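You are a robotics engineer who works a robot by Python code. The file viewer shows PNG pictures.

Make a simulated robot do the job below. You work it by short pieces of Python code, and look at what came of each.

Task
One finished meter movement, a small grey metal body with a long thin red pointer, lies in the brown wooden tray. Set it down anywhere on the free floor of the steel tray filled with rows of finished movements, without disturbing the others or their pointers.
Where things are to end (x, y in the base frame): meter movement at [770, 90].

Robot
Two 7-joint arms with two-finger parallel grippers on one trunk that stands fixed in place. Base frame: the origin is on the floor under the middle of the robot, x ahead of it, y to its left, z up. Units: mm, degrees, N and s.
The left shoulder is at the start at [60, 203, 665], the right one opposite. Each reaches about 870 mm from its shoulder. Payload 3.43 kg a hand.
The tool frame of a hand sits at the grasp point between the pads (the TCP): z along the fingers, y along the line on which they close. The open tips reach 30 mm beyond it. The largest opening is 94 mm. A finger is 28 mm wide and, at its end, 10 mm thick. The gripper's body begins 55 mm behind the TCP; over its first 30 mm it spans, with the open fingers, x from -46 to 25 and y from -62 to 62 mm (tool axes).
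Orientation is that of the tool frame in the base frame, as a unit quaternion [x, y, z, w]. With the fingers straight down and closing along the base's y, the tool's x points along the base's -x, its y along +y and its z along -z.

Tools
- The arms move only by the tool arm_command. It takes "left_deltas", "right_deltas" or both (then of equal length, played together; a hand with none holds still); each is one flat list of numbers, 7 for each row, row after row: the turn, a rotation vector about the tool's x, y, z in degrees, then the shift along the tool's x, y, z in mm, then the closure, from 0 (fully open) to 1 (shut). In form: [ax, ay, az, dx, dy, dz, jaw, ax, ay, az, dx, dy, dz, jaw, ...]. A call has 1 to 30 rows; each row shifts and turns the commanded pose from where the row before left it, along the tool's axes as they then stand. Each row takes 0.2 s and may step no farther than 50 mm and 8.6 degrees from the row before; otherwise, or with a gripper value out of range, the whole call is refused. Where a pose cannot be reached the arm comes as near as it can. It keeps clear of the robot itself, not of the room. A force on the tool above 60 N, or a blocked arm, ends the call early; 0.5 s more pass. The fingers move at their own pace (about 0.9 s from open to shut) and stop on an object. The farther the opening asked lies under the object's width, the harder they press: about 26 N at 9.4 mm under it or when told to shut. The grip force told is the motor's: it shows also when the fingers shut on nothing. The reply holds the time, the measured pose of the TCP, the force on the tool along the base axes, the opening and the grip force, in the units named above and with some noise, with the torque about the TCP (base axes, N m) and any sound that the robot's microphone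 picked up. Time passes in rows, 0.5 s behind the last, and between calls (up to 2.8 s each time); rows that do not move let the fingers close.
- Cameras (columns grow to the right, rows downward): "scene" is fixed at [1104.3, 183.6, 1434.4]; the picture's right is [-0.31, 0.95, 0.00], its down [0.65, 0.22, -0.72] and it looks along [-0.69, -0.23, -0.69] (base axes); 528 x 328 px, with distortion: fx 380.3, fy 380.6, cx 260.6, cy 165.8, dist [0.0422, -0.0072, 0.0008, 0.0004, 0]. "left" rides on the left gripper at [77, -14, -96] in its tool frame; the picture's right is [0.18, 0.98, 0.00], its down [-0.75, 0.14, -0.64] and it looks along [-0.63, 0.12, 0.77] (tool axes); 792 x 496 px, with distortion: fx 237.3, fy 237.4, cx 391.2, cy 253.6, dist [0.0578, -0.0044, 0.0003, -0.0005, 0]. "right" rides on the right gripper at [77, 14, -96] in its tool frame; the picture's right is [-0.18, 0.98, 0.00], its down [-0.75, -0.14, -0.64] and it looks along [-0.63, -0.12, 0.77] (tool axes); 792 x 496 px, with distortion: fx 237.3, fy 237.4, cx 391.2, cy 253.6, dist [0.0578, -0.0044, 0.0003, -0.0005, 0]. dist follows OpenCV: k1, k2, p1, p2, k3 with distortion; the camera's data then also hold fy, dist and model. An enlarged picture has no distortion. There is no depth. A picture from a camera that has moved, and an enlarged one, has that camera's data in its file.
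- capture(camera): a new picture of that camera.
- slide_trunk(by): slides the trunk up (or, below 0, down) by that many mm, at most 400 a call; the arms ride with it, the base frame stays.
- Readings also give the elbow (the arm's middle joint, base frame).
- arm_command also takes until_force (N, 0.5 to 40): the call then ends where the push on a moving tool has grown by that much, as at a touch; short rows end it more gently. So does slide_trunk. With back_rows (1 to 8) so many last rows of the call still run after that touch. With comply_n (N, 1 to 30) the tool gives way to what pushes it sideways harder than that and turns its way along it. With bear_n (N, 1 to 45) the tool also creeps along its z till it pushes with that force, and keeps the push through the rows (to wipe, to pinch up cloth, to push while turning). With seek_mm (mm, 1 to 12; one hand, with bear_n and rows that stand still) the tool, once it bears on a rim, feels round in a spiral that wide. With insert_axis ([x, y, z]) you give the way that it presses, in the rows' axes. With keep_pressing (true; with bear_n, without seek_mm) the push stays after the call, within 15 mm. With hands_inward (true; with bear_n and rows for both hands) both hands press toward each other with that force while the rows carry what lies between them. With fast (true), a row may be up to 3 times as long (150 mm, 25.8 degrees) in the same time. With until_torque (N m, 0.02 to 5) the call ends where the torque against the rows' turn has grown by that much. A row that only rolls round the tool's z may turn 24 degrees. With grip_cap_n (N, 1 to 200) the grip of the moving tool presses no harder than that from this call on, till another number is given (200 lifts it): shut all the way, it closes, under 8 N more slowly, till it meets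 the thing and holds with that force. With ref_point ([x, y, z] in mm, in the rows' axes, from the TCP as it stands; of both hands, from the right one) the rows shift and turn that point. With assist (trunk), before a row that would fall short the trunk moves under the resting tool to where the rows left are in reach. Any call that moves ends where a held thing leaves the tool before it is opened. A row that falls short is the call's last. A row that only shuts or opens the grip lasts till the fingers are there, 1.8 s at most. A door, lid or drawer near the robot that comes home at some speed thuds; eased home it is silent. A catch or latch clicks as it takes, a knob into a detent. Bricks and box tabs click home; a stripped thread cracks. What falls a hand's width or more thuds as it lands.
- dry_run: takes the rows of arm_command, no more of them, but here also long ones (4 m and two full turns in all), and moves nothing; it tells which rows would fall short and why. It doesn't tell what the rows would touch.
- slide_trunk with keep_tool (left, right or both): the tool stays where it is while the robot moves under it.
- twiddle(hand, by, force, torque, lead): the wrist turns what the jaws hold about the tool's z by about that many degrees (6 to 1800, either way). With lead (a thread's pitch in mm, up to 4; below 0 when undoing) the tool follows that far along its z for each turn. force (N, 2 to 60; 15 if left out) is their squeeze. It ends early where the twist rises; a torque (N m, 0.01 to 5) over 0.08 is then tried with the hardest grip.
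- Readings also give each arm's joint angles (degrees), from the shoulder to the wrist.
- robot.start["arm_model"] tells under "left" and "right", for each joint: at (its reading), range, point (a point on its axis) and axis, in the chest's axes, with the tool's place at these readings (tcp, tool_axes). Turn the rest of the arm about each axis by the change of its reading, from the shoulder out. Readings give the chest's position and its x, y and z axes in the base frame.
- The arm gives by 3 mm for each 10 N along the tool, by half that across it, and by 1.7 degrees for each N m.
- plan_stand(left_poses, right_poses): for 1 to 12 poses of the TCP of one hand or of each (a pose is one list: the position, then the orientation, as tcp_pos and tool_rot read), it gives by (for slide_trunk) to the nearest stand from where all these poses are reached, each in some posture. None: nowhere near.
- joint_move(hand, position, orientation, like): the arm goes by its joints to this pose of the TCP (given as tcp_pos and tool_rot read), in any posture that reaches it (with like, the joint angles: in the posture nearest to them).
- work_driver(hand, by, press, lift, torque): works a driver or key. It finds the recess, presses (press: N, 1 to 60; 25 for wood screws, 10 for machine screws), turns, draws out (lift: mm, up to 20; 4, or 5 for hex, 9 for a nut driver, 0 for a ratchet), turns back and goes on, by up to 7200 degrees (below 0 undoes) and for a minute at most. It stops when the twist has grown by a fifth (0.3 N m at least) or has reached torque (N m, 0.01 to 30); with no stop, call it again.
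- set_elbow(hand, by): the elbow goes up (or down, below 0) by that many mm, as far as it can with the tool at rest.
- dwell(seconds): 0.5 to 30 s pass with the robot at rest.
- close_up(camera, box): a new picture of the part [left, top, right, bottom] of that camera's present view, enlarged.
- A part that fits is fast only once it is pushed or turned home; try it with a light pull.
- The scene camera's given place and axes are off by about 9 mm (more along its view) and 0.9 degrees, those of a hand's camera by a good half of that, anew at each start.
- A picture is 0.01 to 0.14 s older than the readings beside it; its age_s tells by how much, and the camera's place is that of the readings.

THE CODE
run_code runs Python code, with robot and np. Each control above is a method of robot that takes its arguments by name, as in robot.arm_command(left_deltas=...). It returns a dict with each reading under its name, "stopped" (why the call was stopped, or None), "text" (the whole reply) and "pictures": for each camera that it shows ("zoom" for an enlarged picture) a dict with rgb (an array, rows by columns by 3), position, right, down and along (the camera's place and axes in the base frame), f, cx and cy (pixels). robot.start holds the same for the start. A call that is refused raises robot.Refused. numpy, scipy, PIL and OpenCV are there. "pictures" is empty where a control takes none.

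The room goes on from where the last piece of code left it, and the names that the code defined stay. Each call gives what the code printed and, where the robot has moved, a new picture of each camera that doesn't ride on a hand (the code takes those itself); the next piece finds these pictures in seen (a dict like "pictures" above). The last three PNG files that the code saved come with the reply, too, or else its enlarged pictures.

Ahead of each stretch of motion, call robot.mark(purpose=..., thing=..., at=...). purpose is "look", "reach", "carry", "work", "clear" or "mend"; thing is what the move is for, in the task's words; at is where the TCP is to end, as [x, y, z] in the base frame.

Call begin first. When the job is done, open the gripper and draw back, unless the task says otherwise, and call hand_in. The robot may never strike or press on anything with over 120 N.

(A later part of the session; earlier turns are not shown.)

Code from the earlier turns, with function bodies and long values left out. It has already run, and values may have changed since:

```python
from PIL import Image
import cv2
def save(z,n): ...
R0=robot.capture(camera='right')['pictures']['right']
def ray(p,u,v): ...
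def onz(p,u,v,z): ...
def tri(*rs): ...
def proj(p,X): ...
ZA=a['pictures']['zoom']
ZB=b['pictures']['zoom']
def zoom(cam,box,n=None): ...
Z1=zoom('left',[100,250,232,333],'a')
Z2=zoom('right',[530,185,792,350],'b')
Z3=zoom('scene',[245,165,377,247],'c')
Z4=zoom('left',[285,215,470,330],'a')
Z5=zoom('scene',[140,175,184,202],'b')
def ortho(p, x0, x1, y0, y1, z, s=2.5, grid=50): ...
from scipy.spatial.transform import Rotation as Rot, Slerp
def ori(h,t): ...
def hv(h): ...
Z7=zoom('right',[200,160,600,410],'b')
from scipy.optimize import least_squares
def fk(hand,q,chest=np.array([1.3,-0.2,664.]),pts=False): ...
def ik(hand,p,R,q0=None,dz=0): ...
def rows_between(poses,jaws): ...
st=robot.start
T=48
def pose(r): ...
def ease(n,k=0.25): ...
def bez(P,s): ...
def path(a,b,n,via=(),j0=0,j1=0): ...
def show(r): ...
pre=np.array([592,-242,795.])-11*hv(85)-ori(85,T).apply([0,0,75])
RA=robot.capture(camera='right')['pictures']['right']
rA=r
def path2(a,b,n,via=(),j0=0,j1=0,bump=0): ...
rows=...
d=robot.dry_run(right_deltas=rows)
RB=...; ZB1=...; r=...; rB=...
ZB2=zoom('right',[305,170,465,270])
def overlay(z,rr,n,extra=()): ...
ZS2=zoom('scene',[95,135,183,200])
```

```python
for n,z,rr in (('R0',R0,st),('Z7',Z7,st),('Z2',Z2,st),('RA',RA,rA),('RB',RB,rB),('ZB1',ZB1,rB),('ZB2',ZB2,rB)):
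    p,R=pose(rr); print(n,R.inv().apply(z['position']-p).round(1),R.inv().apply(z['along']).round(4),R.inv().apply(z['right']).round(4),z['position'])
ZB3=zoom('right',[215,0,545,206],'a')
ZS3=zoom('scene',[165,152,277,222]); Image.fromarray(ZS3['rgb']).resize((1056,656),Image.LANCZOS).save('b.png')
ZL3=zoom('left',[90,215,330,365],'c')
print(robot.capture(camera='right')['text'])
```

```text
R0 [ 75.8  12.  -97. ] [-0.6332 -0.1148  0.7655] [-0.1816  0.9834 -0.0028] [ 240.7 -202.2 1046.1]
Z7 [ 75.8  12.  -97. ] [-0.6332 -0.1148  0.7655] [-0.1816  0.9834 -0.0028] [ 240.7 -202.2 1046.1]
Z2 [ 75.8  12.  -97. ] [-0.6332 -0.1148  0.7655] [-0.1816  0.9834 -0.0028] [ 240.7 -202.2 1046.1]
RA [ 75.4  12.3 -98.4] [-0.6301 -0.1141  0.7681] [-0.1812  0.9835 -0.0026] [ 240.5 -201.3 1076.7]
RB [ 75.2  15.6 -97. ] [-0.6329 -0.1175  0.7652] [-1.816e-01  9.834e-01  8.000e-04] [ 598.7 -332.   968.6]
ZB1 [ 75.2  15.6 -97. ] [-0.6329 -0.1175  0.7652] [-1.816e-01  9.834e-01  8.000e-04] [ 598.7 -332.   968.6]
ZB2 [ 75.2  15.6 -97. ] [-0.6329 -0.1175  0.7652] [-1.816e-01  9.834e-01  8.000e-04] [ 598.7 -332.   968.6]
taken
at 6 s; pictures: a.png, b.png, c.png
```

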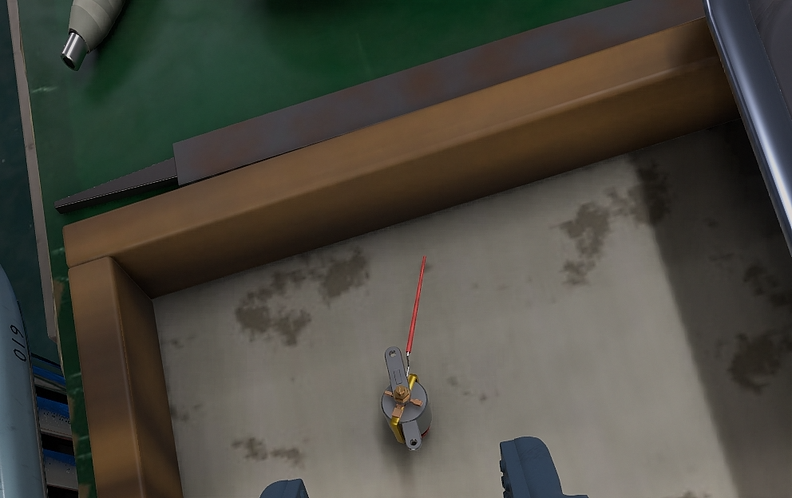

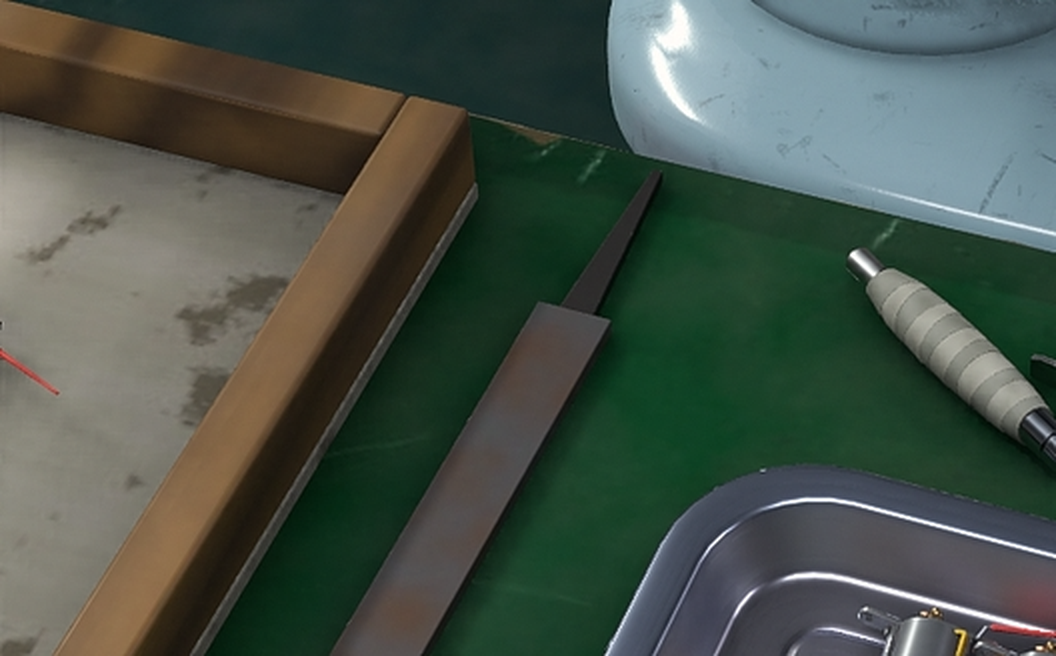

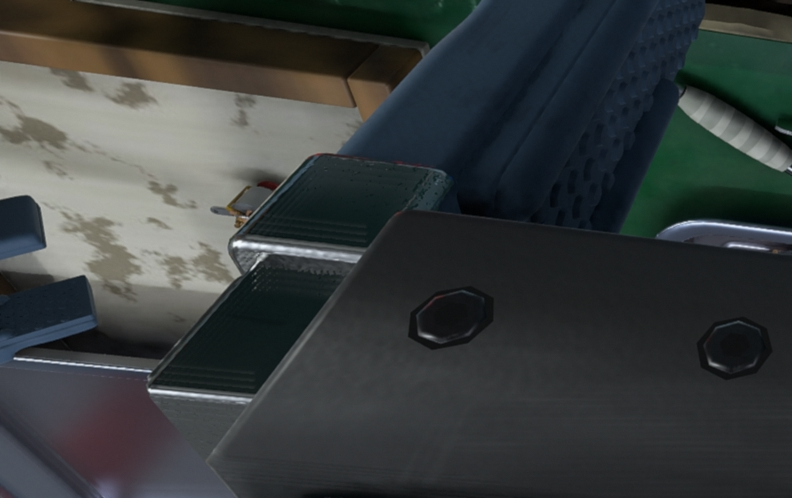

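```python
ZL4=zoom('left',[50,255,182,338],'a')
ZS4=zoom('scene',[115,147,173,189]); Image.fromarray(ZS4['rgb']).resize((1056,656),Image.LANCZOS).save('b.png')
overlay(ZL4,rB,'c')
```

```text
at 6 s; pictures: a.png, b.png, c.png
```

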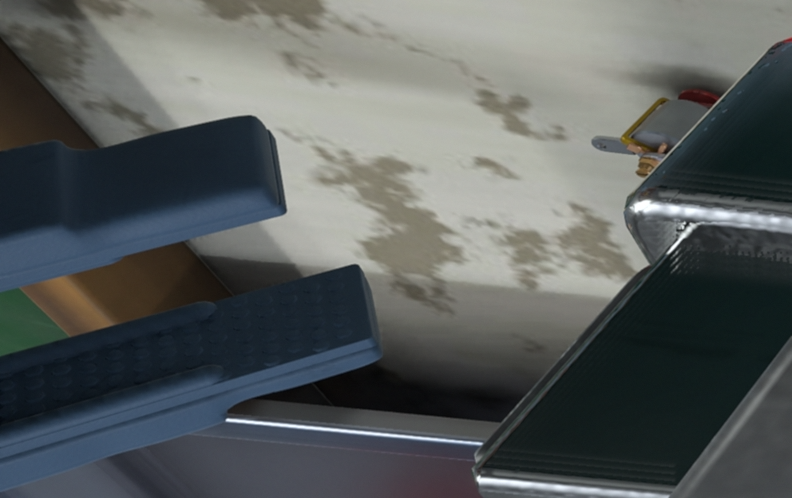

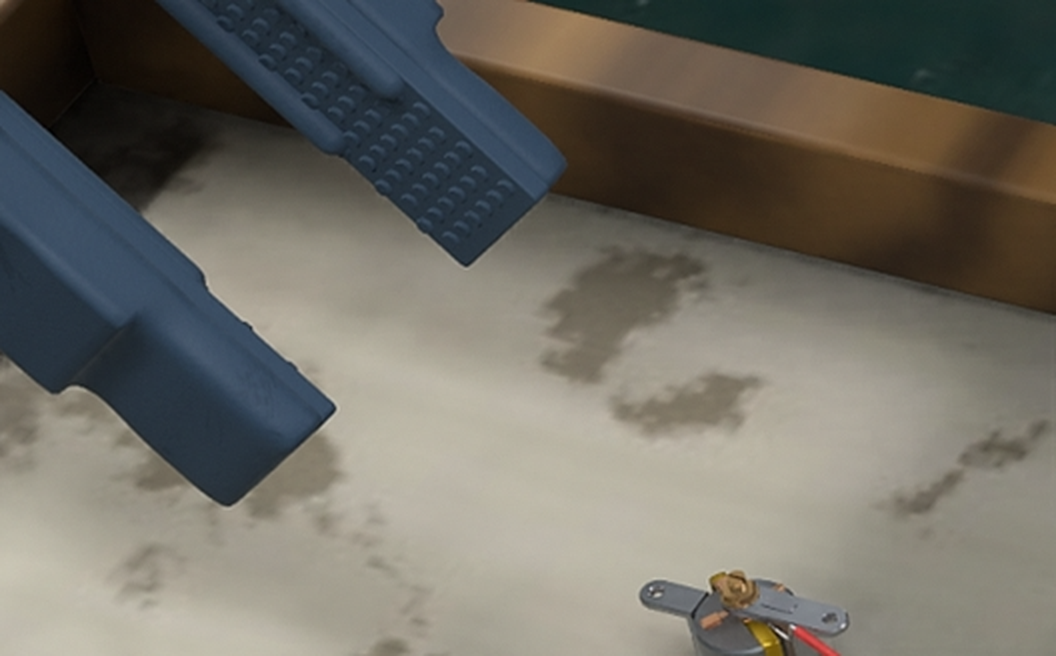

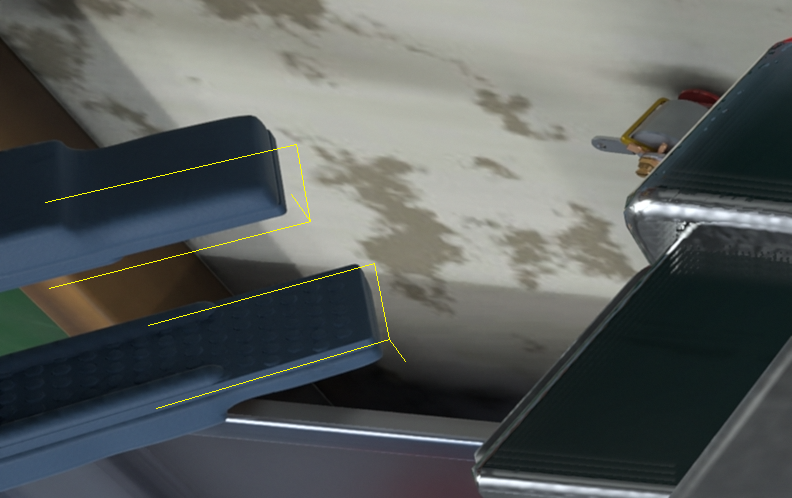

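```python
obs=[ # name, camera group, picture, u, v
('top','S',Z5,208,109),('top','L0',Z1,293,282),('top','RB',ZB1,344,197),('top','LB',ZL4,643,173),
('holeL','S',Z5,148,120),('holeL','L0',Z1,250,249),('holeL','RB',ZB1,376,326),('holeL','LB',ZL4,601,144),
('holeR','S',Z5,283,142),('holeR','RB',ZB1,325,108),
('tip','S',Z5,370,231),('tip','RB',ZB3,424.5,256.5),
('root','S',Z5,256,151),('root','RB',ZB1,363.5,104),
('tw','S',Z3,121,102),('tw','R0',Z2,190,165),('tw','L0',Z4,191,217),
('tw1','S',Z3,299,169),('tw1','R0',Z2,434,152),('tw1','L0',Z4,488,283),
('tw2','S',Z3,290,186),('tw2','R0',Z2,410,176),('tw2','L0',Z4,473,306),
('dt','S',Z3,347,126),('dt','R0',Z2,541,82),('dt','L0',Z4,565,230),
('loose','S',Z3,439,229),('loose','R0',Z2,613,162),('loose','L0',Z4,674,351),
('file','S',ZS3,610/2,321/2),('file','RB',ZB3,174,143),
('ftip','S',ZS3,659/2,171/2),('ftip','RB',ZB3,56,204),
('joint','S',ZS3,380/2,137/2),('joint','RB',ZB3,110,257),('joint','LB',ZL3,349,78),
('joint2','S',ZS3,407/2,96/2),('joint2','RB',ZB3,68,267),('joint2','LB',ZL3,382,43),('joint2','R0',Z7,496,181),
('st1','S',ZA,239,185),('st1','RB',ZB1,546,215),
('st2','S',ZS4,765/2,382/2),('st2','RB',RB,0,0),
('Fa+','S',ZS4,537/2,201/2),('Fa-','S',ZS4,466/2,267/2),('Fb+','S',ZS4,337/2,406/2),
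('Fa+','RB',ZB2,185,176),('Fa-','RB',ZB2,248,348),('Fb+','RB',ZB2,586,102),
('Fa+','LB',ZL4,287,212),('Fb+','LB',ZL4,372,338),('Fb-','LB',ZL4,359,265),
]
obs=[o for o in obs if o[0] not in('st2',)]
pB,RBr=pose(rB); w=rB['right_opening']/2
groups=['S','L0','R0','RB','LB']; sig={'S':(9,.9),'L0':(4,.5),'R0':(4,.5),'RB':(4,.5),'LB':(4,.5)}
names=sorted({o[0] for o in obs if o[0][0]!='F'})
rays=[ray(o[2],o[3],o[4]) for o in obs]
X0=[tri(*[rr for o,rr in zip(obs,rays) if o[0]==n])[0] for n in names]
def res(x):
    C=x[:30].reshape(5,6); hw=x[30]; X=dict(zip(names,x[31:].reshape(-1,3))); out=[]
    for n in ('Fa+','Fa-','Fb+','Fb-'): X[n]=pB+RBr.apply([hw if n[2]=='+' else -hw,-w if n[1]=='a' else w,30])
    for o,(p,d) in zip(obs,rays):
        c=C[groups.index(o[1])]; v=X[o[0]]-p-c[:3]; D=np.linalg.norm(v)
        out+=list(np.cross(v,Rot.from_rotvec(np.radians(c[3:])).apply(d))/(0.25+D*0.0006))
    for g,c in zip(groups,C): out+=list(c[:3]/sig[g][0])+list(c[3:]/sig[g][1])
    out+=list((C[1]-C[4])/[1,1,1,.15,.15,.15]); out.append((hw-13.5)/1)
    return np.array(out)
s=least_squares(res,np.r_[np.zeros(30),13.5,np.ravel(X0)],loss='soft_l1')
C=dict(zip(groups,s.x[:30].reshape(5,6))); X=dict(zip(names,s.x[31:].reshape(-1,3)))
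np.set_printoptions(suppress=True,precision=2)
print(C,s.x[30]); [print(n,X[n]) for n in names]
print([(o[0],o[1],round(float(np.linalg.norm(e)),1)) for o,e in zip(obs,s.fun[:3*len(obs)].reshape(-1,3)) if np.linalg.norm(e)>1])
def cor(z,g):
    c=C[g]; R=Rot.from_rotvec(np.radians(c[3:])); z=dict(z); z['position']=z['position']+c[:3]
    for k in('right','down','along'): z[k]=R.apply(z[k])
    return z
```

```text
{'S': array([ 0.01,  3.29, 19.01,  0.52, -0.15, -0.03]), 'L0': array([ 5.59,  0.54,  0.98,  0.03,  0.32, -0.03]), 'R0': array([ 2.2 ,  8.57, -4.09,  0.61, -0.11, -0.24]), 'RB': array([ 2.6 ,  5.36, -0.56, -1.41, -0.07,  1.76]), 'LB': array([ 5.74,  0.25,  0.58,  0.09,  0.42, -0.06])} 13.447911654935352
dt [474.27 163.51 770.88]
file [508.65 -85.13 756.81]
ftip [449.53 -94.34 753.89]
holeL [ 588.07 -251.31  785.65]
holeR [ 586.88 -220.9   788.26]
joint [ 490.82 -157.33  786.04]
joint2 [ 469.7  -149.72  778.96]
loose [532.56 225.76 769.24]
root [ 592.25 -223.14  790.74]
st1 [ 613.01 -238.86  780.41]
tip [ 603.39 -192.03  790.77]
top [ 588.08 -236.13  793.63]
tw [494.47  28.67 768.82]
tw1 [511.58 142.73 765.86]
tw2 [525.93 139.7  765.32]
[('top', 'L0', 1.1), ('top', 'RB', 1.9), ('top', 'LB', 1.6), ('tip', 'S', 1.6), ('tw', 'S', 2.3), ('tw', 'R0', 1.3), ('tw', 'L0', 1.1), ('loose', 'R0', 1.2), ('loose', 'L0', 1.2), ('joint', 'RB', 1.7), ('joint', 'LB', 8.4), ('joint2', 'S', 11.4), ('joint2', 'LB', 9.0), ('st1', 'S', 13.3), ('Fa+', 'S', 1.2), ('Fa+', 'RB', 2.1), ('Fa-', 'RB', 1.4), ('Fb+', 'RB', 4.2), ('Fa+', 'LB', 2.5)]
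at 6 s; pictures: none, as the robot has not moved
```

```python
obs=[o for o in obs if o[0] not in('st1','joint','joint2')]+[
('joint','S',ZS3,380/2,137/2),('joint','RB',ZB3,110,257),('joint','LB',ZL3,357,107),('joint','R0',Z7,503,222),
('joint2','S',ZS3,407/2,96/2),('joint2','RB',ZB3,68,267),('joint2','LB',ZL3,349,78),('joint2','R0',Z7,502,203)]
names=sorted({o[0] for o in obs if o[0][0]!='F'})
rays=[ray(o[2],o[3],o[4]) for o in obs]
X0=[tri(*[rr for o,rr in zip(obs,rays) if o[0]==n])[0] for n in names]
s=least_squares(res,np.r_[np.zeros(30),13.5,np.ravel(X0)],loss='soft_l1')
C=dict(zip(groups,s.x[:30].reshape(5,6))); X=dict(zip(names,s.x[31:].reshape(-1,3)))
print(C,s.x[30],s.cost,s.status); [print(n,X[n]) for n in names]
print([(o[0],o[1],round(float(np.linalg.norm(e)),1)) for o,e in zip(obs,s.fun[:3*len(obs)].reshape(-1,3)) if np.linalg.norm(e)>1])
# floor height by matching stains between scene and hand pictures
ZS5=zoom('scene',[120,160,208,215])
def g(im): 
    a=cv2.cvtColor(im,cv2.COLOR_RGB2GRAY).astype('f4'); return cv2.GaussianBlur(a,(0,0),1.5)-cv2.GaussianBlur(a,(0,0),10)
def orth(p,box,z): return ortho(p,*box,z,2.5,grid=10000)
for box in ((525,560,-300,-225),(560,600,-360,-300)):
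    sc=[(z,np.corrcoef(g(orth(cor(ZA,'S'),box,z)).ravel(),g(orth(cor(RB,'RB'),box,z)).ravel())[0,1]) for z in np.arange(750,776,1.)]
    print(box,max(sc,key=lambda x:x[1]))
Image.fromarray(ortho(cor(ZB3,'RB'),565,620,-265,-185,X['holeL'][2],10,10)).save('a.png')
```

```text
{'S': array([ 2.11,  3.75, 12.43,  0.32,  0.17, -0.03]), 'L0': array([ 4.56, -1.35, -2.28, -0.15,  0.03,  0.23]), 'R0': array([-0.63,  2.71,  0.06,  0.37,  0.01, -0.14]), 'RB': array([ 1.69,  0.58, -1.89,  0.11,  0.31, -0.27]), 'LB': array([ 4.09, -1.26, -2.63, -0.07,  0.15,  0.18])} 13.01032670058357 14.851579467165227 2
dt [473.55 161.78 769.23]
file [515.7  -83.16 764.16]
ftip [457.81 -91.82 762.77]
holeL [ 588.55 -250.97  786.14]
holeR [ 588.59 -220.4   789.76]
joint [ 496.78 -154.87  792.33]
joint2 [ 480.   -154.1   791.99]
loose [531.97 224.19 767.5 ]
root [ 593.89 -222.77  791.96]
tip [ 606.09 -191.62  792.3 ]
top [ 588.84 -235.84  793.98]
tw [495.27  26.83 766.61]
tw1 [511.26 141.07 764.18]
tw2 [525.75 138.1  763.62]
[('loose', 'R0', 1.3), ('Fa+', 'LB', 1.9), ('Fb+', 'LB', 1.1), ('joint', 'R0', 1.7), ('joint2', 'R0', 1.7)]
(525, 560, -300, -225) (np.float64(775.0), np.float64(0.07844892663148359))
(560, 600, -360, -300) (np.float64(768.0), np.float64(0.13868218648051886))
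at 6 s; pictures: a.png
```

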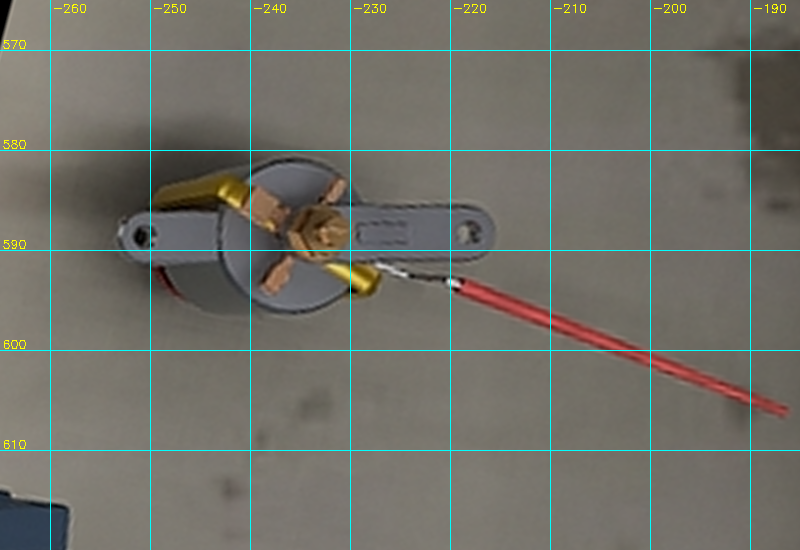

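```python
O=np.array([588.7,-235.8])
def ring(im,z,r,h,col):
    pts=[proj(z,[O[0]+r*np.cos(a),O[1]+r*np.sin(a),h]) for a in np.linspace(0,2*np.pi,40)]
    cv2.polylines(im,[np.round(np.array(pts)*2).astype(np.int32)],True,col,1)
im=cv2.resize(Z5['rgb'],None,fx=2,fy=2,interpolation=cv2.INTER_CUBIC); z=cor(Z5,'S')
ring(im,z,7.7,786,(0,255,0)); ring(im,z,7.7,772,(0,255,255)); ring(im,z,6.5,766,(255,255,0))
Image.fromarray(im).save('a.png')
ims=[]
for zz in (760,766,772):
    ims.append(np.vstack([ortho(cor(ZA,'S'),515,625,-290,-170,zz,3.5,20),ortho(cor(ZB3,'RB'),515,625,-290,-170,zz,3.5,20)]))
Image.fromarray(np.hstack(ims)).save('b.png')
```

```text
at 6 s; pictures: a.png, b.png
```

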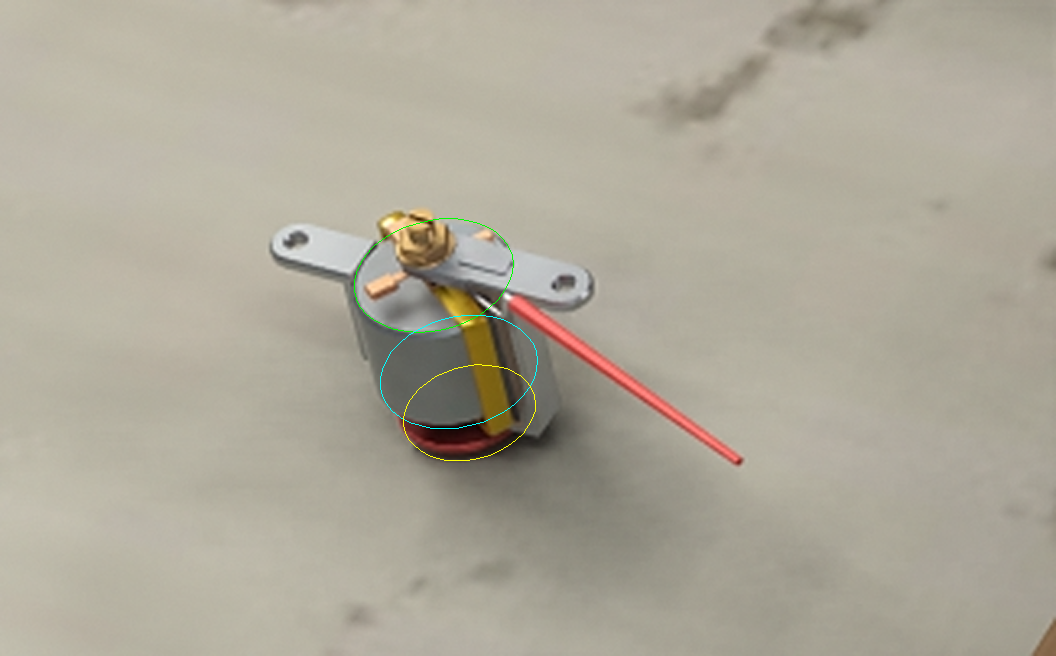

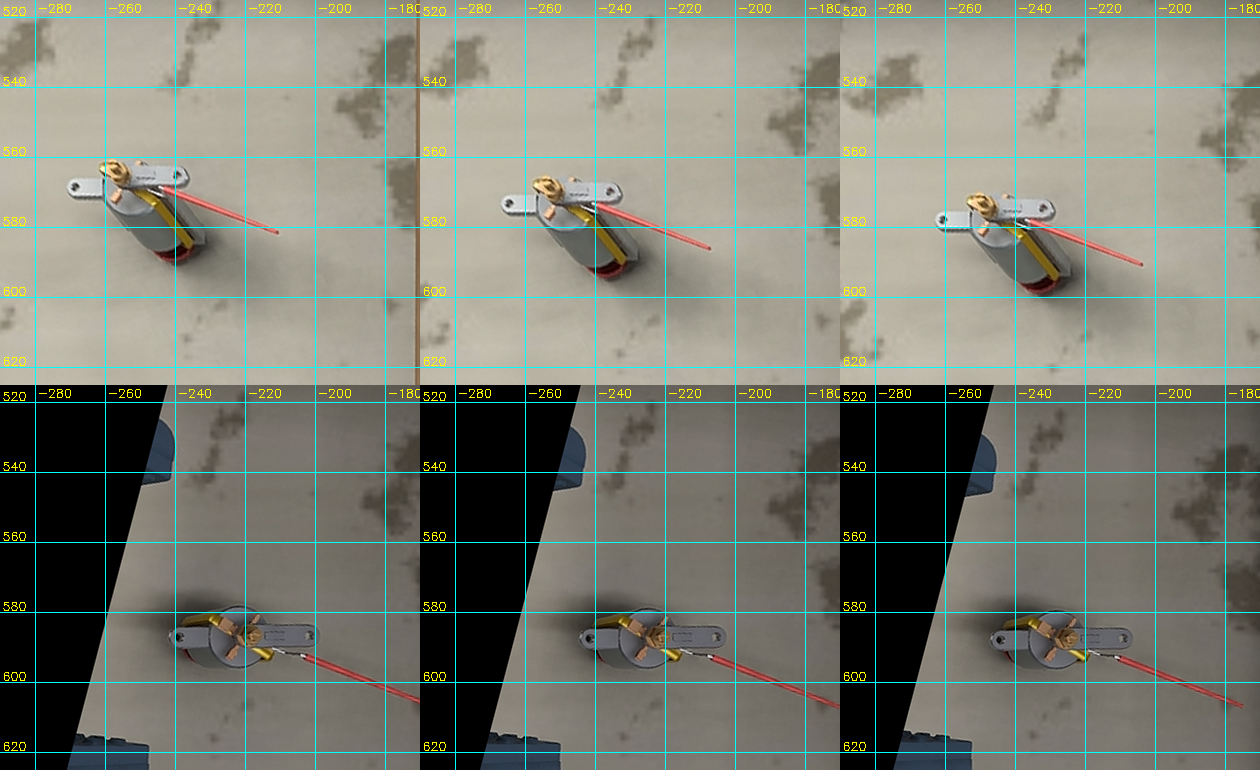

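```python
H0=82
G=np.array([*O,801.5])-14.5*hv(H0)
rows,ps=path2(pose(r),(G,ori(H0,T)),8,j0=0.5,j1=0.62)
print(robot.dry_run(right_deltas=rows)['text'],G)
robot.mark(purpose='reach',thing='meter movement',at=[float(x) for x in G])
r=robot.arm_command(right_deltas=rows); show(r); rC=r
RC=robot.capture(camera='right')['pictures']['right']
ZC1=zoom('right',[300,140,492,260],'a')
ZC2=zoom('scene',[120,160,193,205]); Image.fromarray(ZC2['rgb']).resize((1056,656),Image.LANCZOS).save('b.png')
ZC3=zoom('left',[80,235,212,318],'c')
```

```text
every row is in reach [ 586.68 -250.16  801.5 ]
{'stopped': None, 'clock': 7.8, 'right_tcp_pos': [587.3, -251.0, 800.6], 'right_tool_rot': [0.69, 0.598, 0.307, -0.267], 'right_ft_force': [-0.1, 0.3, -0.5], 'right_torque': [0.02, -0.01, -0.01], 'right_opening': 35.1, 'right_gripper_force': 0.1, 'right_joint angles': [16.6, 28.9, 8.8, 65.3, 24.1, 84.7, 85.9], 'right_elbow': [248.9, -348.6, 942.1], "right joints allow a turn about the tool's z of": [90.0, -300.0], 'chest position': [2.1, 1.8, 693.0]}
at 8 s; pictures: scene, a.png, b.png, c.png
```

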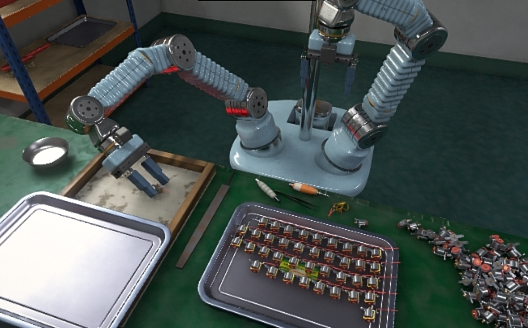

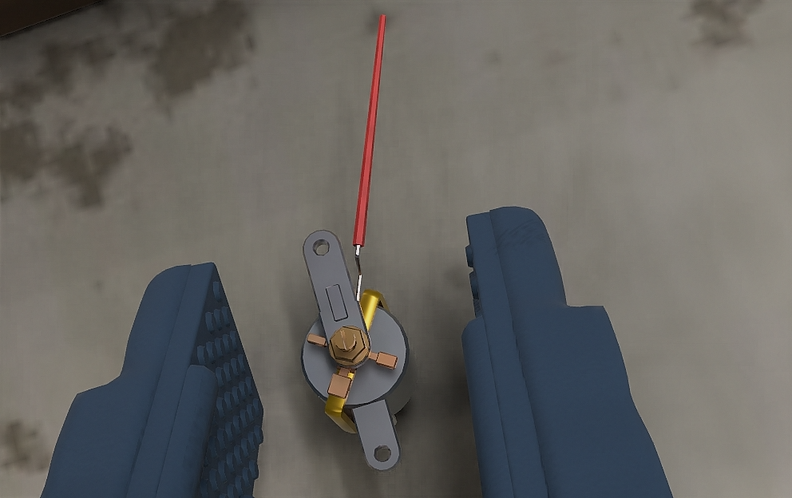

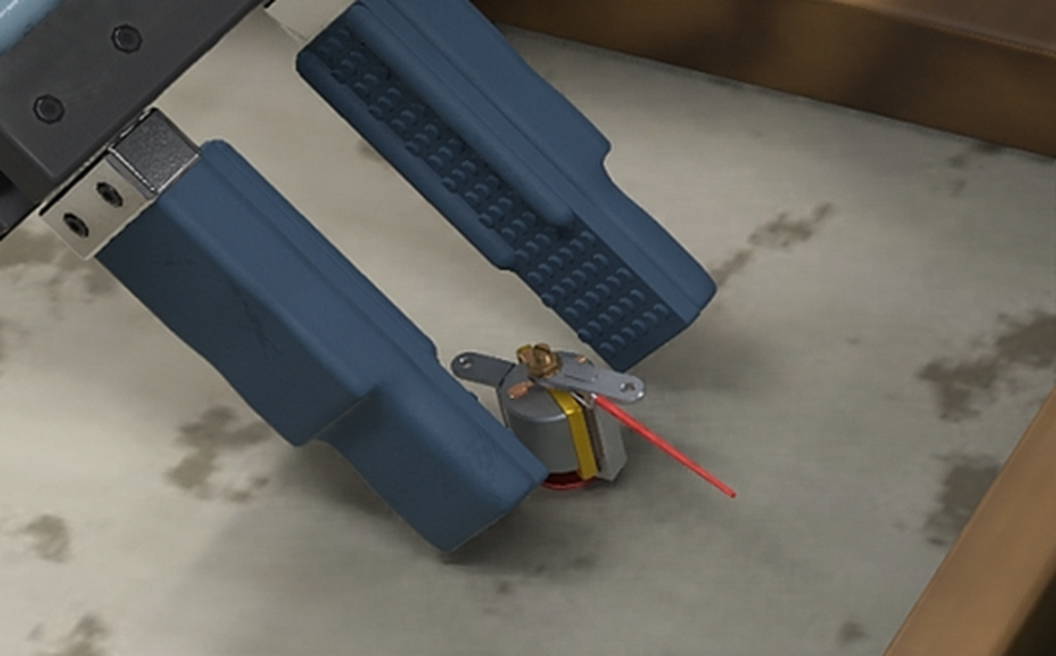

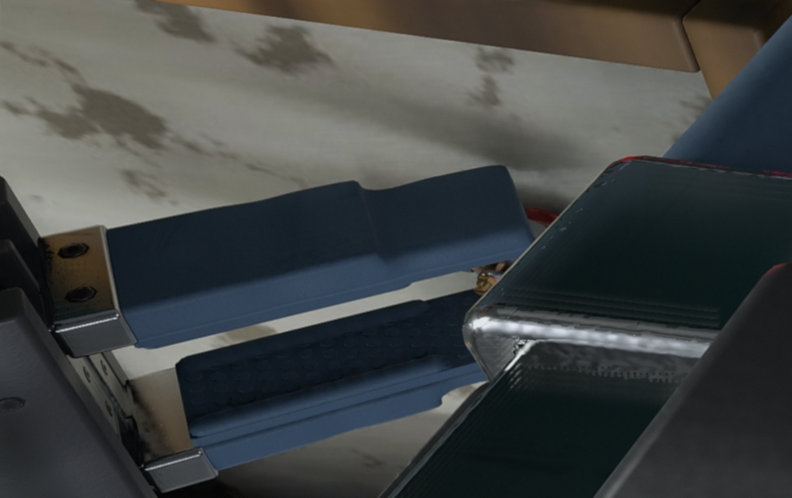

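```python
zc=cor(RB,'RB'); MT={k:RBr.inv().apply(zc[k]) for k in('right','down','along')}; MT['position']=RBr.inv().apply(zc['position']-pB)
def hand(z,rr):
    p,R=pose(rr); z=dict(z)
    for k in('right','down','along'): z[k]=R.apply(MT[k])
    z['position']=p+R.apply(MT['position']); return z
t=onz(hand(ZC1,rC),346,342,794); print(t,pose(rC)[1].inv().apply(t-pose(rC)[0]), tri(ray(hand(ZC1,rC),346,342),ray(cor(ZB1,'RB'),344,197)))
robot.mark(purpose='reach',thing='meter movement',at=[float(x) for x in G])
r=robot.arm_command(right_deltas=[0,0,0,0,0,0,1.0],grip_cap_n=9); show(r); rD=r; print(r['text'][-300:])
ZD1=zoom('right',[300,140,492,260],'a')
ZD2=zoom('scene',[120,160,193,205]); Image.fromarray(ZD2['rgb']).resize((1056,656),Image.LANCZOS).save('b.png')
im=ortho(cor(ZB,'S'),520,880,-100,340,763.5,2.2); cv2.circle(im,(int(190*2.2),int(250*2.2)),17,(255,0,255),2); Image.fromarray(im).save('c.png')
for (u,v),(u2,v2) in (((502,172),(753,285)),((498,206),(700,328)),((494,245),(653,368)),((496,286),(620,404))):
    print(tri(ray(cor(ZB,'S'),u,v),ray(cor(Z2,'R0'),u2,v2)))
```

```text
[ 589.23 -235.9   794.  ] [ 5.27 -0.22 15.73] (array([ 588.95, -235.72,  793.55]), [0.23174552736025314, 0.2317455273600809])
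{'stopped': None, 'clock': 9.9, 'right_tcp_pos': [587.9, -250.0, 800.3], 'right_tool_rot': [0.692, 0.601, 0.302, -0.264], 'right_ft_force': [-1.2, -1.0, 0.0], 'right_mean force': [-0.04, -0.01, -0.06], 'right_torque': [-0.01, 0.0, 0.0], 'right_opening': 15.2, 'right_gripper_force': 7.4, 'right_joint angles': [16.3, 28.7, 8.6, 65.3, 23.6, 84.6, 86.2], 'right_elbow': [249.9, -345.0, 945.0], "right joints allow a turn about the tool's z of": [90.0, -300.0], 'chest position': [2.0, 1.9, 693.0]}
s: [16.3, 28.7, 8.6, 65.3, 23.6, 84.6, 86.2]
right_elbow: [249.9, -345.0, 945.0]
right joints allow a turn about the tool's z of: [90.0, -300.0]
trunk travel left (down, up): [-250.0, 0.0]
chest position: [2.0, 1.9, 693.0]
chest axes: [[1.0, 0.0, -0.0021], [0.0, 1.0, 0.0006], [0.0021, -0.0006, 1.0]]
(array([617.79, 322.4 , 784.43]), [0.41528352604939633, 0.4152835260495088])
(array([651.79, 321.04, 784.32]), [0.027561099405651785, 0.027561099405615547])
(array([687.6 , 320.47, 784.01]), [0.14938011771709409, 0.14938011771703139])
(array([722.41, 323.74, 784.98]), [0.19543642675437847, 0.1954364267544366])
at 10 s; pictures: scene, a.png, b.png, c.png
```

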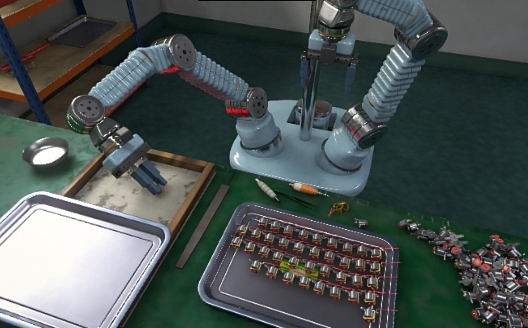

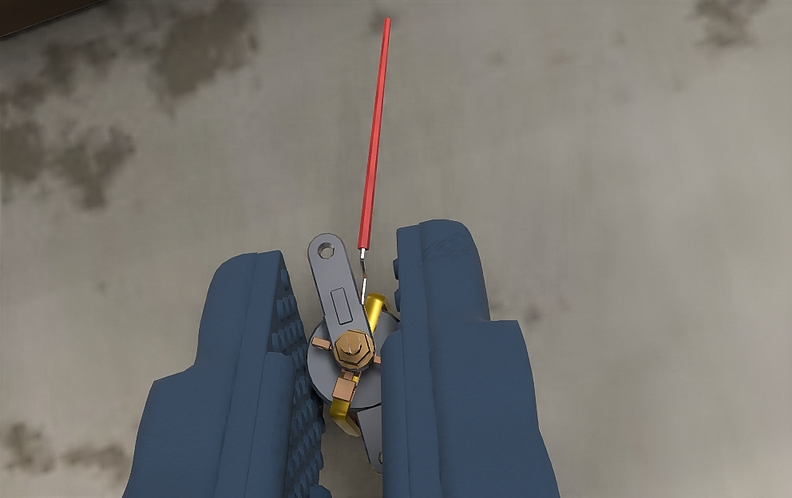

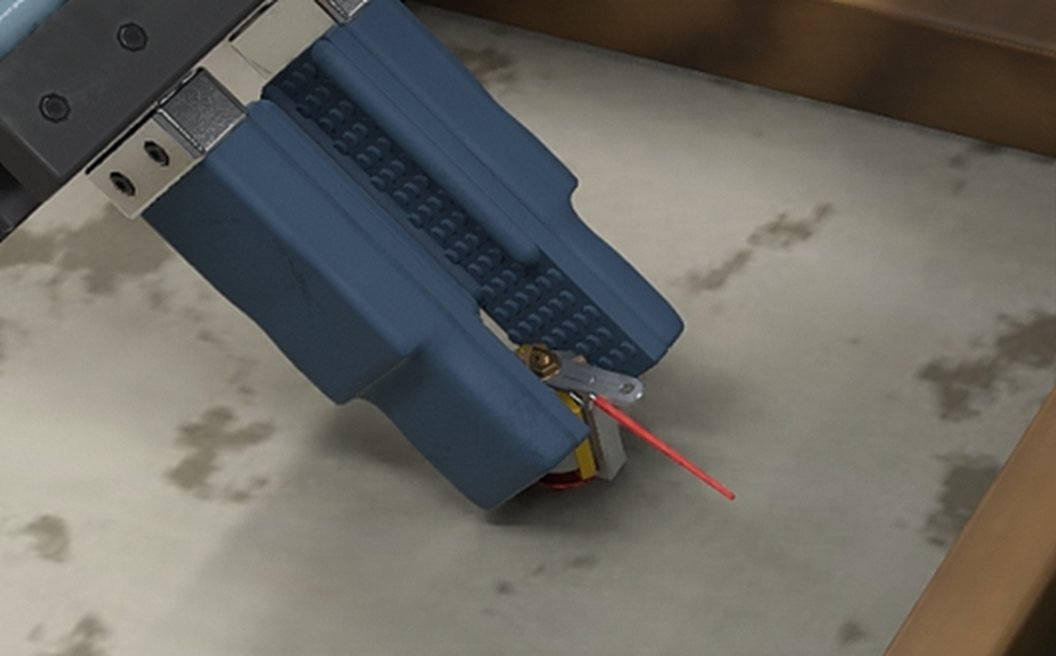

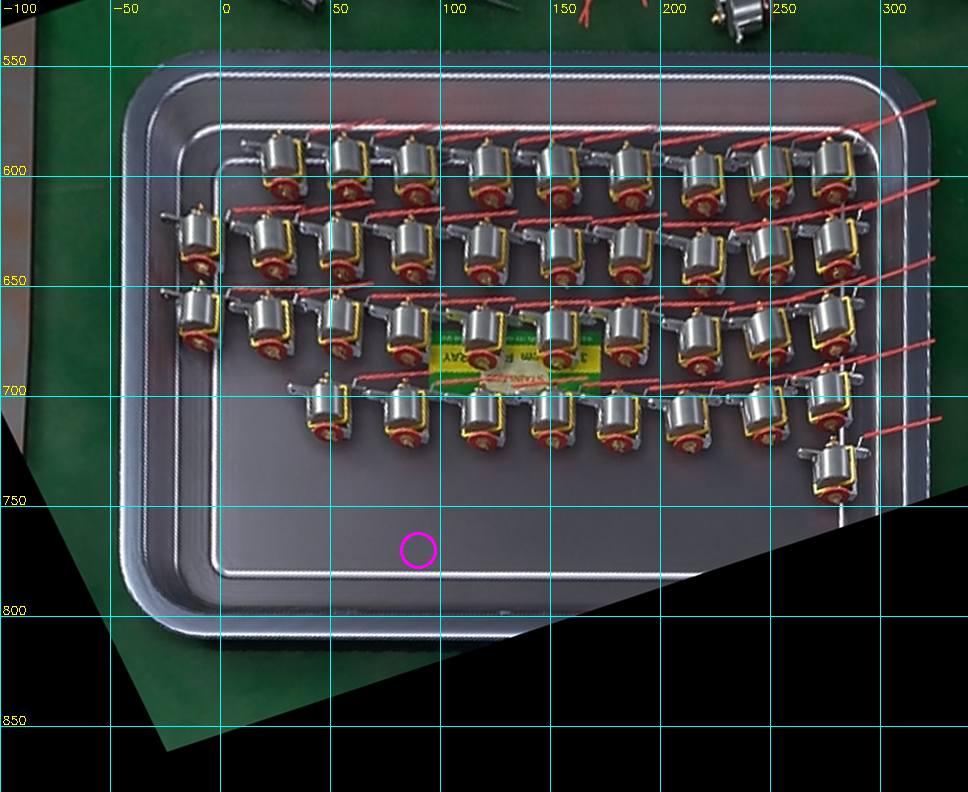

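```python
from scipy.interpolate import CubicSpline
def spl(P,n):
    P=np.array(P,float); d=np.r_[0,np.cumsum(np.linalg.norm(np.diff(P,axis=0),axis=1))]
    cs=CubicSpline(d/d[-1],P,bc_type='natural'); S=np.clip(ease(n,0.3),0,1); return cs(S),S
TG=np.array([767.,90.])
def carry(H1,n=20):
    E=np.array([*TG,811])-14.5*hv(H1)
    P,S=spl([G,G+[2,5,28],[606,-208,855],[660,-110,858],[727,10,838],E],n)
    a=np.clip((S-0.05)/0.95,0,1)
    ps=[(p,ori(H0+(H1-H0)*s,T)) for p,s in zip(P,a)]
    return rows_between(ps,[1.0]*n),ps,E
for H1 in (26,30,34,38):
    rows,ps,E=carry(H1)
    q=r['right_joint angles']
    for p,R in ps: q,e=ik('right',p,R,q,dz=29)
    print(H1,robot.dry_run(right_deltas=rows+rows_between([ps[-1],(E-[0,0,18],ps[-1][1])],[1.0]))['text'],q.round(),round(e,1))
print(np.array([p for p,R in ps]))
```

```text
26 every row is in reach [-36.  60. -26.  36.  10.  47. 172.] 0.0
30 every row is in reach [-32.  59. -17.  35.   4.  47. 169.] 0.0
34 every row is in reach [-30.  60. -14.  33.   5.  49. 164.] 0.0
38 every row is in reach [-28.  61. -11.  30.   7.  52. 158.] 0.0
[[ 586.68 -250.16  801.5 ]
 [ 586.73 -250.    804.07]
 [ 586.91 -249.42  811.69]
 [ 587.74 -247.33  823.67]
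 [ 591.08 -239.79  837.39]
 [ 598.93 -222.76  849.37]
 [ 610.96 -198.    857.71]
 [ 624.64 -171.79  861.52]
 [ 638.72 -146.43  861.5 ]
 [ 653.18 -121.5   859.29]
 [ 668.    -96.6   856.52]
 [ 682.94  -71.54  853.67]
 [ 697.6   -46.33  850.25]
 [ 711.55  -21.    845.74]
 [ 724.38    4.43  839.61]
 [ 734.86   27.81  832.19]
 [ 742.65   46.97  825.02]
 [ 748.39   61.88  819.01]
 [ 752.4    72.54  814.58]
 [ 754.78   78.94  811.9 ]
 [ 755.57   81.07  811.  ]]
at 10 s; pictures: scene
```

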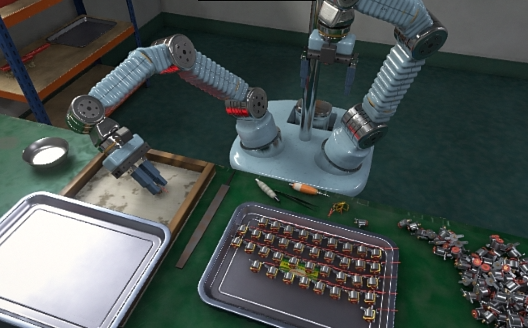

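```python
H1=34
rows,ps,E=carry(H1,18)
PLACE=E-[0,0,14]
robot.mark(purpose='carry',thing='meter movement',at=[float(x) for x in PLACE])
r=robot.arm_command(right_deltas=rows); show(r); rE=r; print(E)
RE=robot.capture(camera='right')['pictures']['right']; save(RE,'a')
ZE1=zoom('right',[300,140,492,260],'b')
ZE2=zoom('scene',[190,225,340,318]); Image.fromarray(ZE2['rgb']).resize((1056,656),Image.LANCZOS).save('c.png')
```

```text
{'stopped': None, 'clock': 14.6, 'right_tcp_pos': [757.7, 81.2, 808.6], 'right_tool_rot': [0.875, 0.267, 0.386, -0.118], 'right_ft_force': [-0.5, 0.2, 0.6], 'right_torque': [0.0, 0.02, -0.02], 'right_opening': 15.2, 'right_gripper_force': 7.5, 'right_joint angles': [-29.6, 59.9, -14.4, 32.0, 6.0, 49.9, 163.3], 'right_elbow': [338.3, -112.0, 877.2], "right joints allow a turn about the tool's z of": [10.0, -350.0], 'chest position': [2.6, 0.3, 694.4]}
[754.98  81.89 811.  ]
at 15 s; pictures: scene, a.png, b.png, c.png
```

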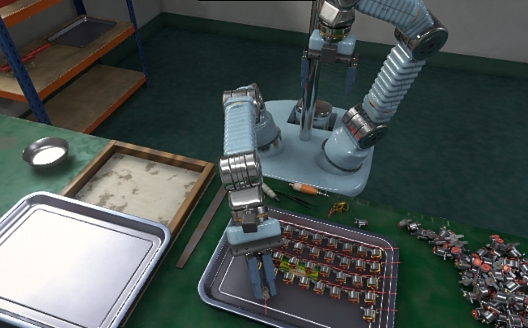

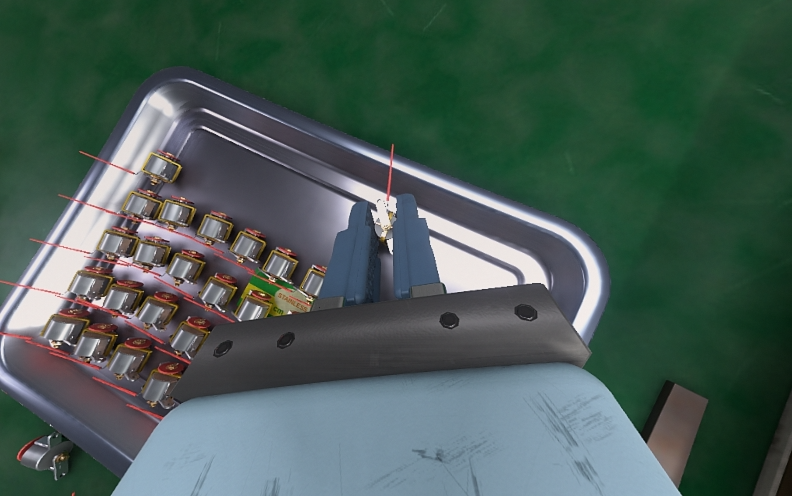

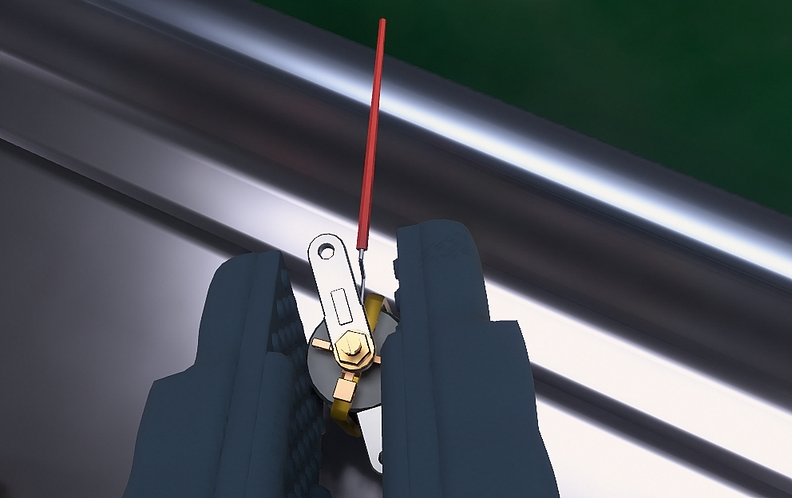

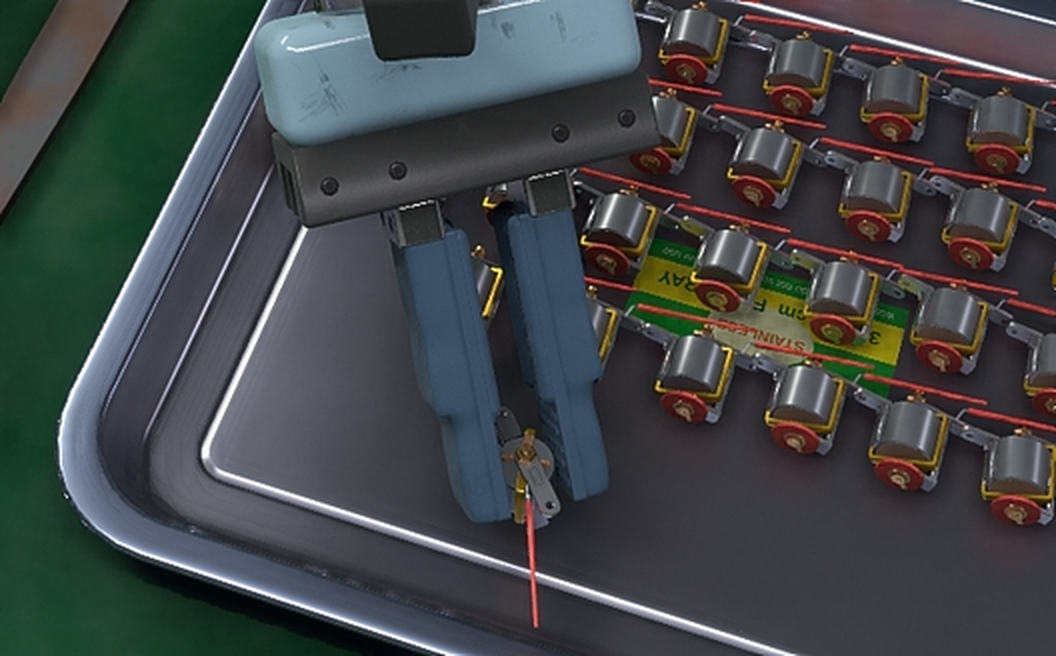

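```python
pE,REr=pose(rE)
topT=pose(rC)[1].inv().apply(np.array([589,-235.8,793.8])-pose(rC)[0]); print('top by hand',pE+REr.apply(topT))
ZE3=zoom('right',[20,120,340,320],'b')
print('top tri',tri(ray(hand(ZE1,rE),352,347),ray(cor(ZE2,'S'),528/2,451/2)))
for (u,v),(u2,v2) in (((498,206),(30,239)),((494,245),(59,195)),((496,286),(80,152))):
    print(tri(ray(cor(ZB,'S'),u,v),ray(hand(RE,rE),u2,v2)))
ims=[ortho(cor(ZB,'S'),660,840,-20,300,764,3.2,20),ortho(hand(RE,rE),660,840,-20,300,764,3.2,20)]
Image.fromarray(np.vstack(ims)).save('a.png')
ZE4=zoom('left',[290,230,490,355],'c')
```

```text
top by hand [770.08  90.09 801.69]
top tri (array([769.33,  88.4 , 804.53]), [0.31934038453515534, 0.31934038453524166])
(array([653.58, 320.87, 784.06]), [1.6023730374788216, 1.6023730374788996])
(array([689.76, 319.95, 784.3 ]), [1.5781030830570018, 1.5781030830568301])
(array([723.9 , 323.47, 784.68]), [1.6076553402010372, 1.6076553402009321])
at 15 s; pictures: b.png, a.png, c.png
```

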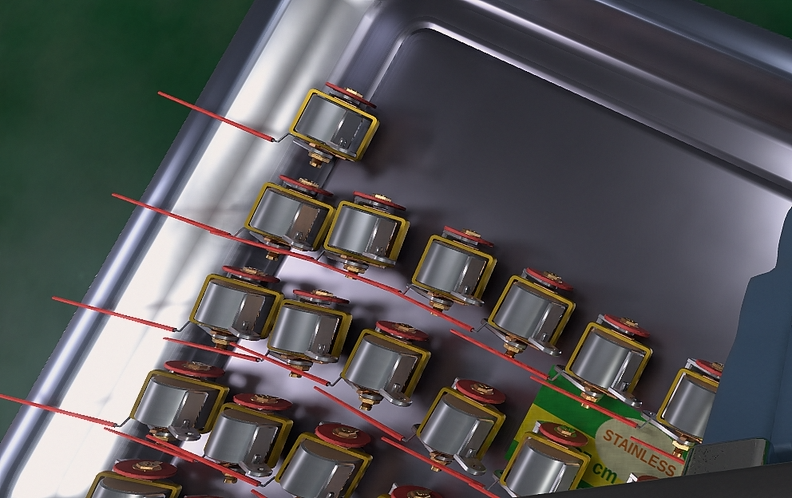

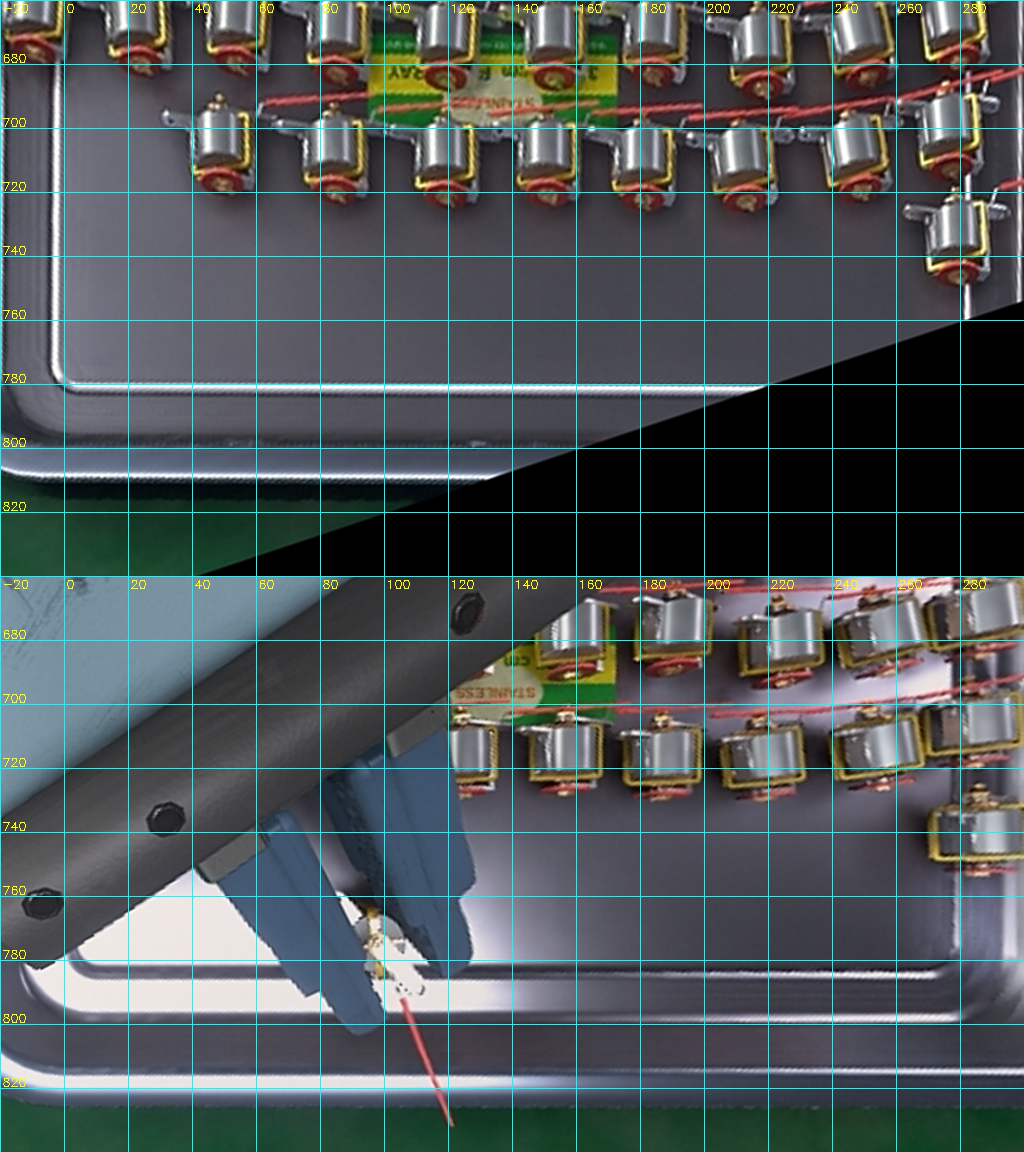

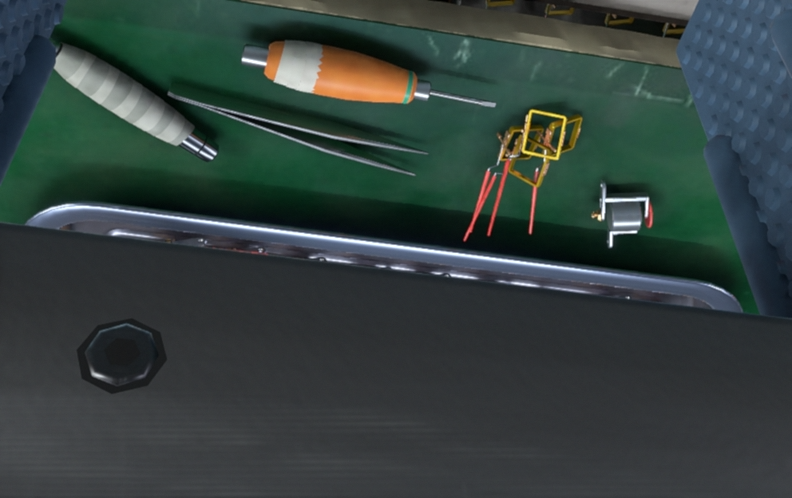

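```python
Rp=ori(H1,T)
steps=[[-0.7,0,-2.5],[-0.7,0,-3],[-0.6,0,-2],[0,0,-1.2]]+[[0,0,-0.8]]*10
rows=[float(x) for s_ in steps for x in [0,0,0,*Rp.inv().apply(s_),1.0]]
robot.mark(purpose='carry',thing='meter movement',at=[755.5,81.5,797.5])
r=robot.arm_command(right_deltas=rows,until_force=2.0); show(r); rF=r; print(r['text'][:200])
ZF1=zoom('right',[300,140,492,260],'b')
ZF2=zoom('scene',[220,262,308,317]); Image.fromarray(ZF2['rgb']).resize((1056,656),Image.LANCZOS).save('c.png')
```

```text
{'stopped': "stopped in row 10 (right hand): the force on the tool changed by as much as was asked; the commanded pose now lies on the row's line, as far along as the tool got", 'clock': 17.2, 'right_tcp_pos': [754.6, 81.7, 797.9], 'right_tool_rot': [0.875, 0.267, 0.386, -0.118], 'right_ft_force': [0.7, -0.5, -0.5], 'right_torque': [0.03, 0.0, 0.01], 'right_opening': 15.2, 'right_gripper_force': 7.7, 'right_joint angles': [-30.2, 57.8, -14.4, 38.3, 6.1, 45.7, 162.9], 'right_elbow': [331.0, -115.1, 887.1], "right joints allow a turn about the tool's z of": [10.0, -350.0], 'chest position': [2.6, 0.3, 694.4]}
clock: 17.2
left_tcp_pos: [299.0, 91.9, 979.7]
left_tool_rot: [0.0, 1.0, 0.001, 0.0]
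left_ft_force: [0.4, 1.0, 0.6]
left_torque: [-0.01, 0.01, 0.01]
left_opening: 93.6
left_gripper_force: 0.0
left_joi
at 17 s; pictures: scene, b.png, c.png
```

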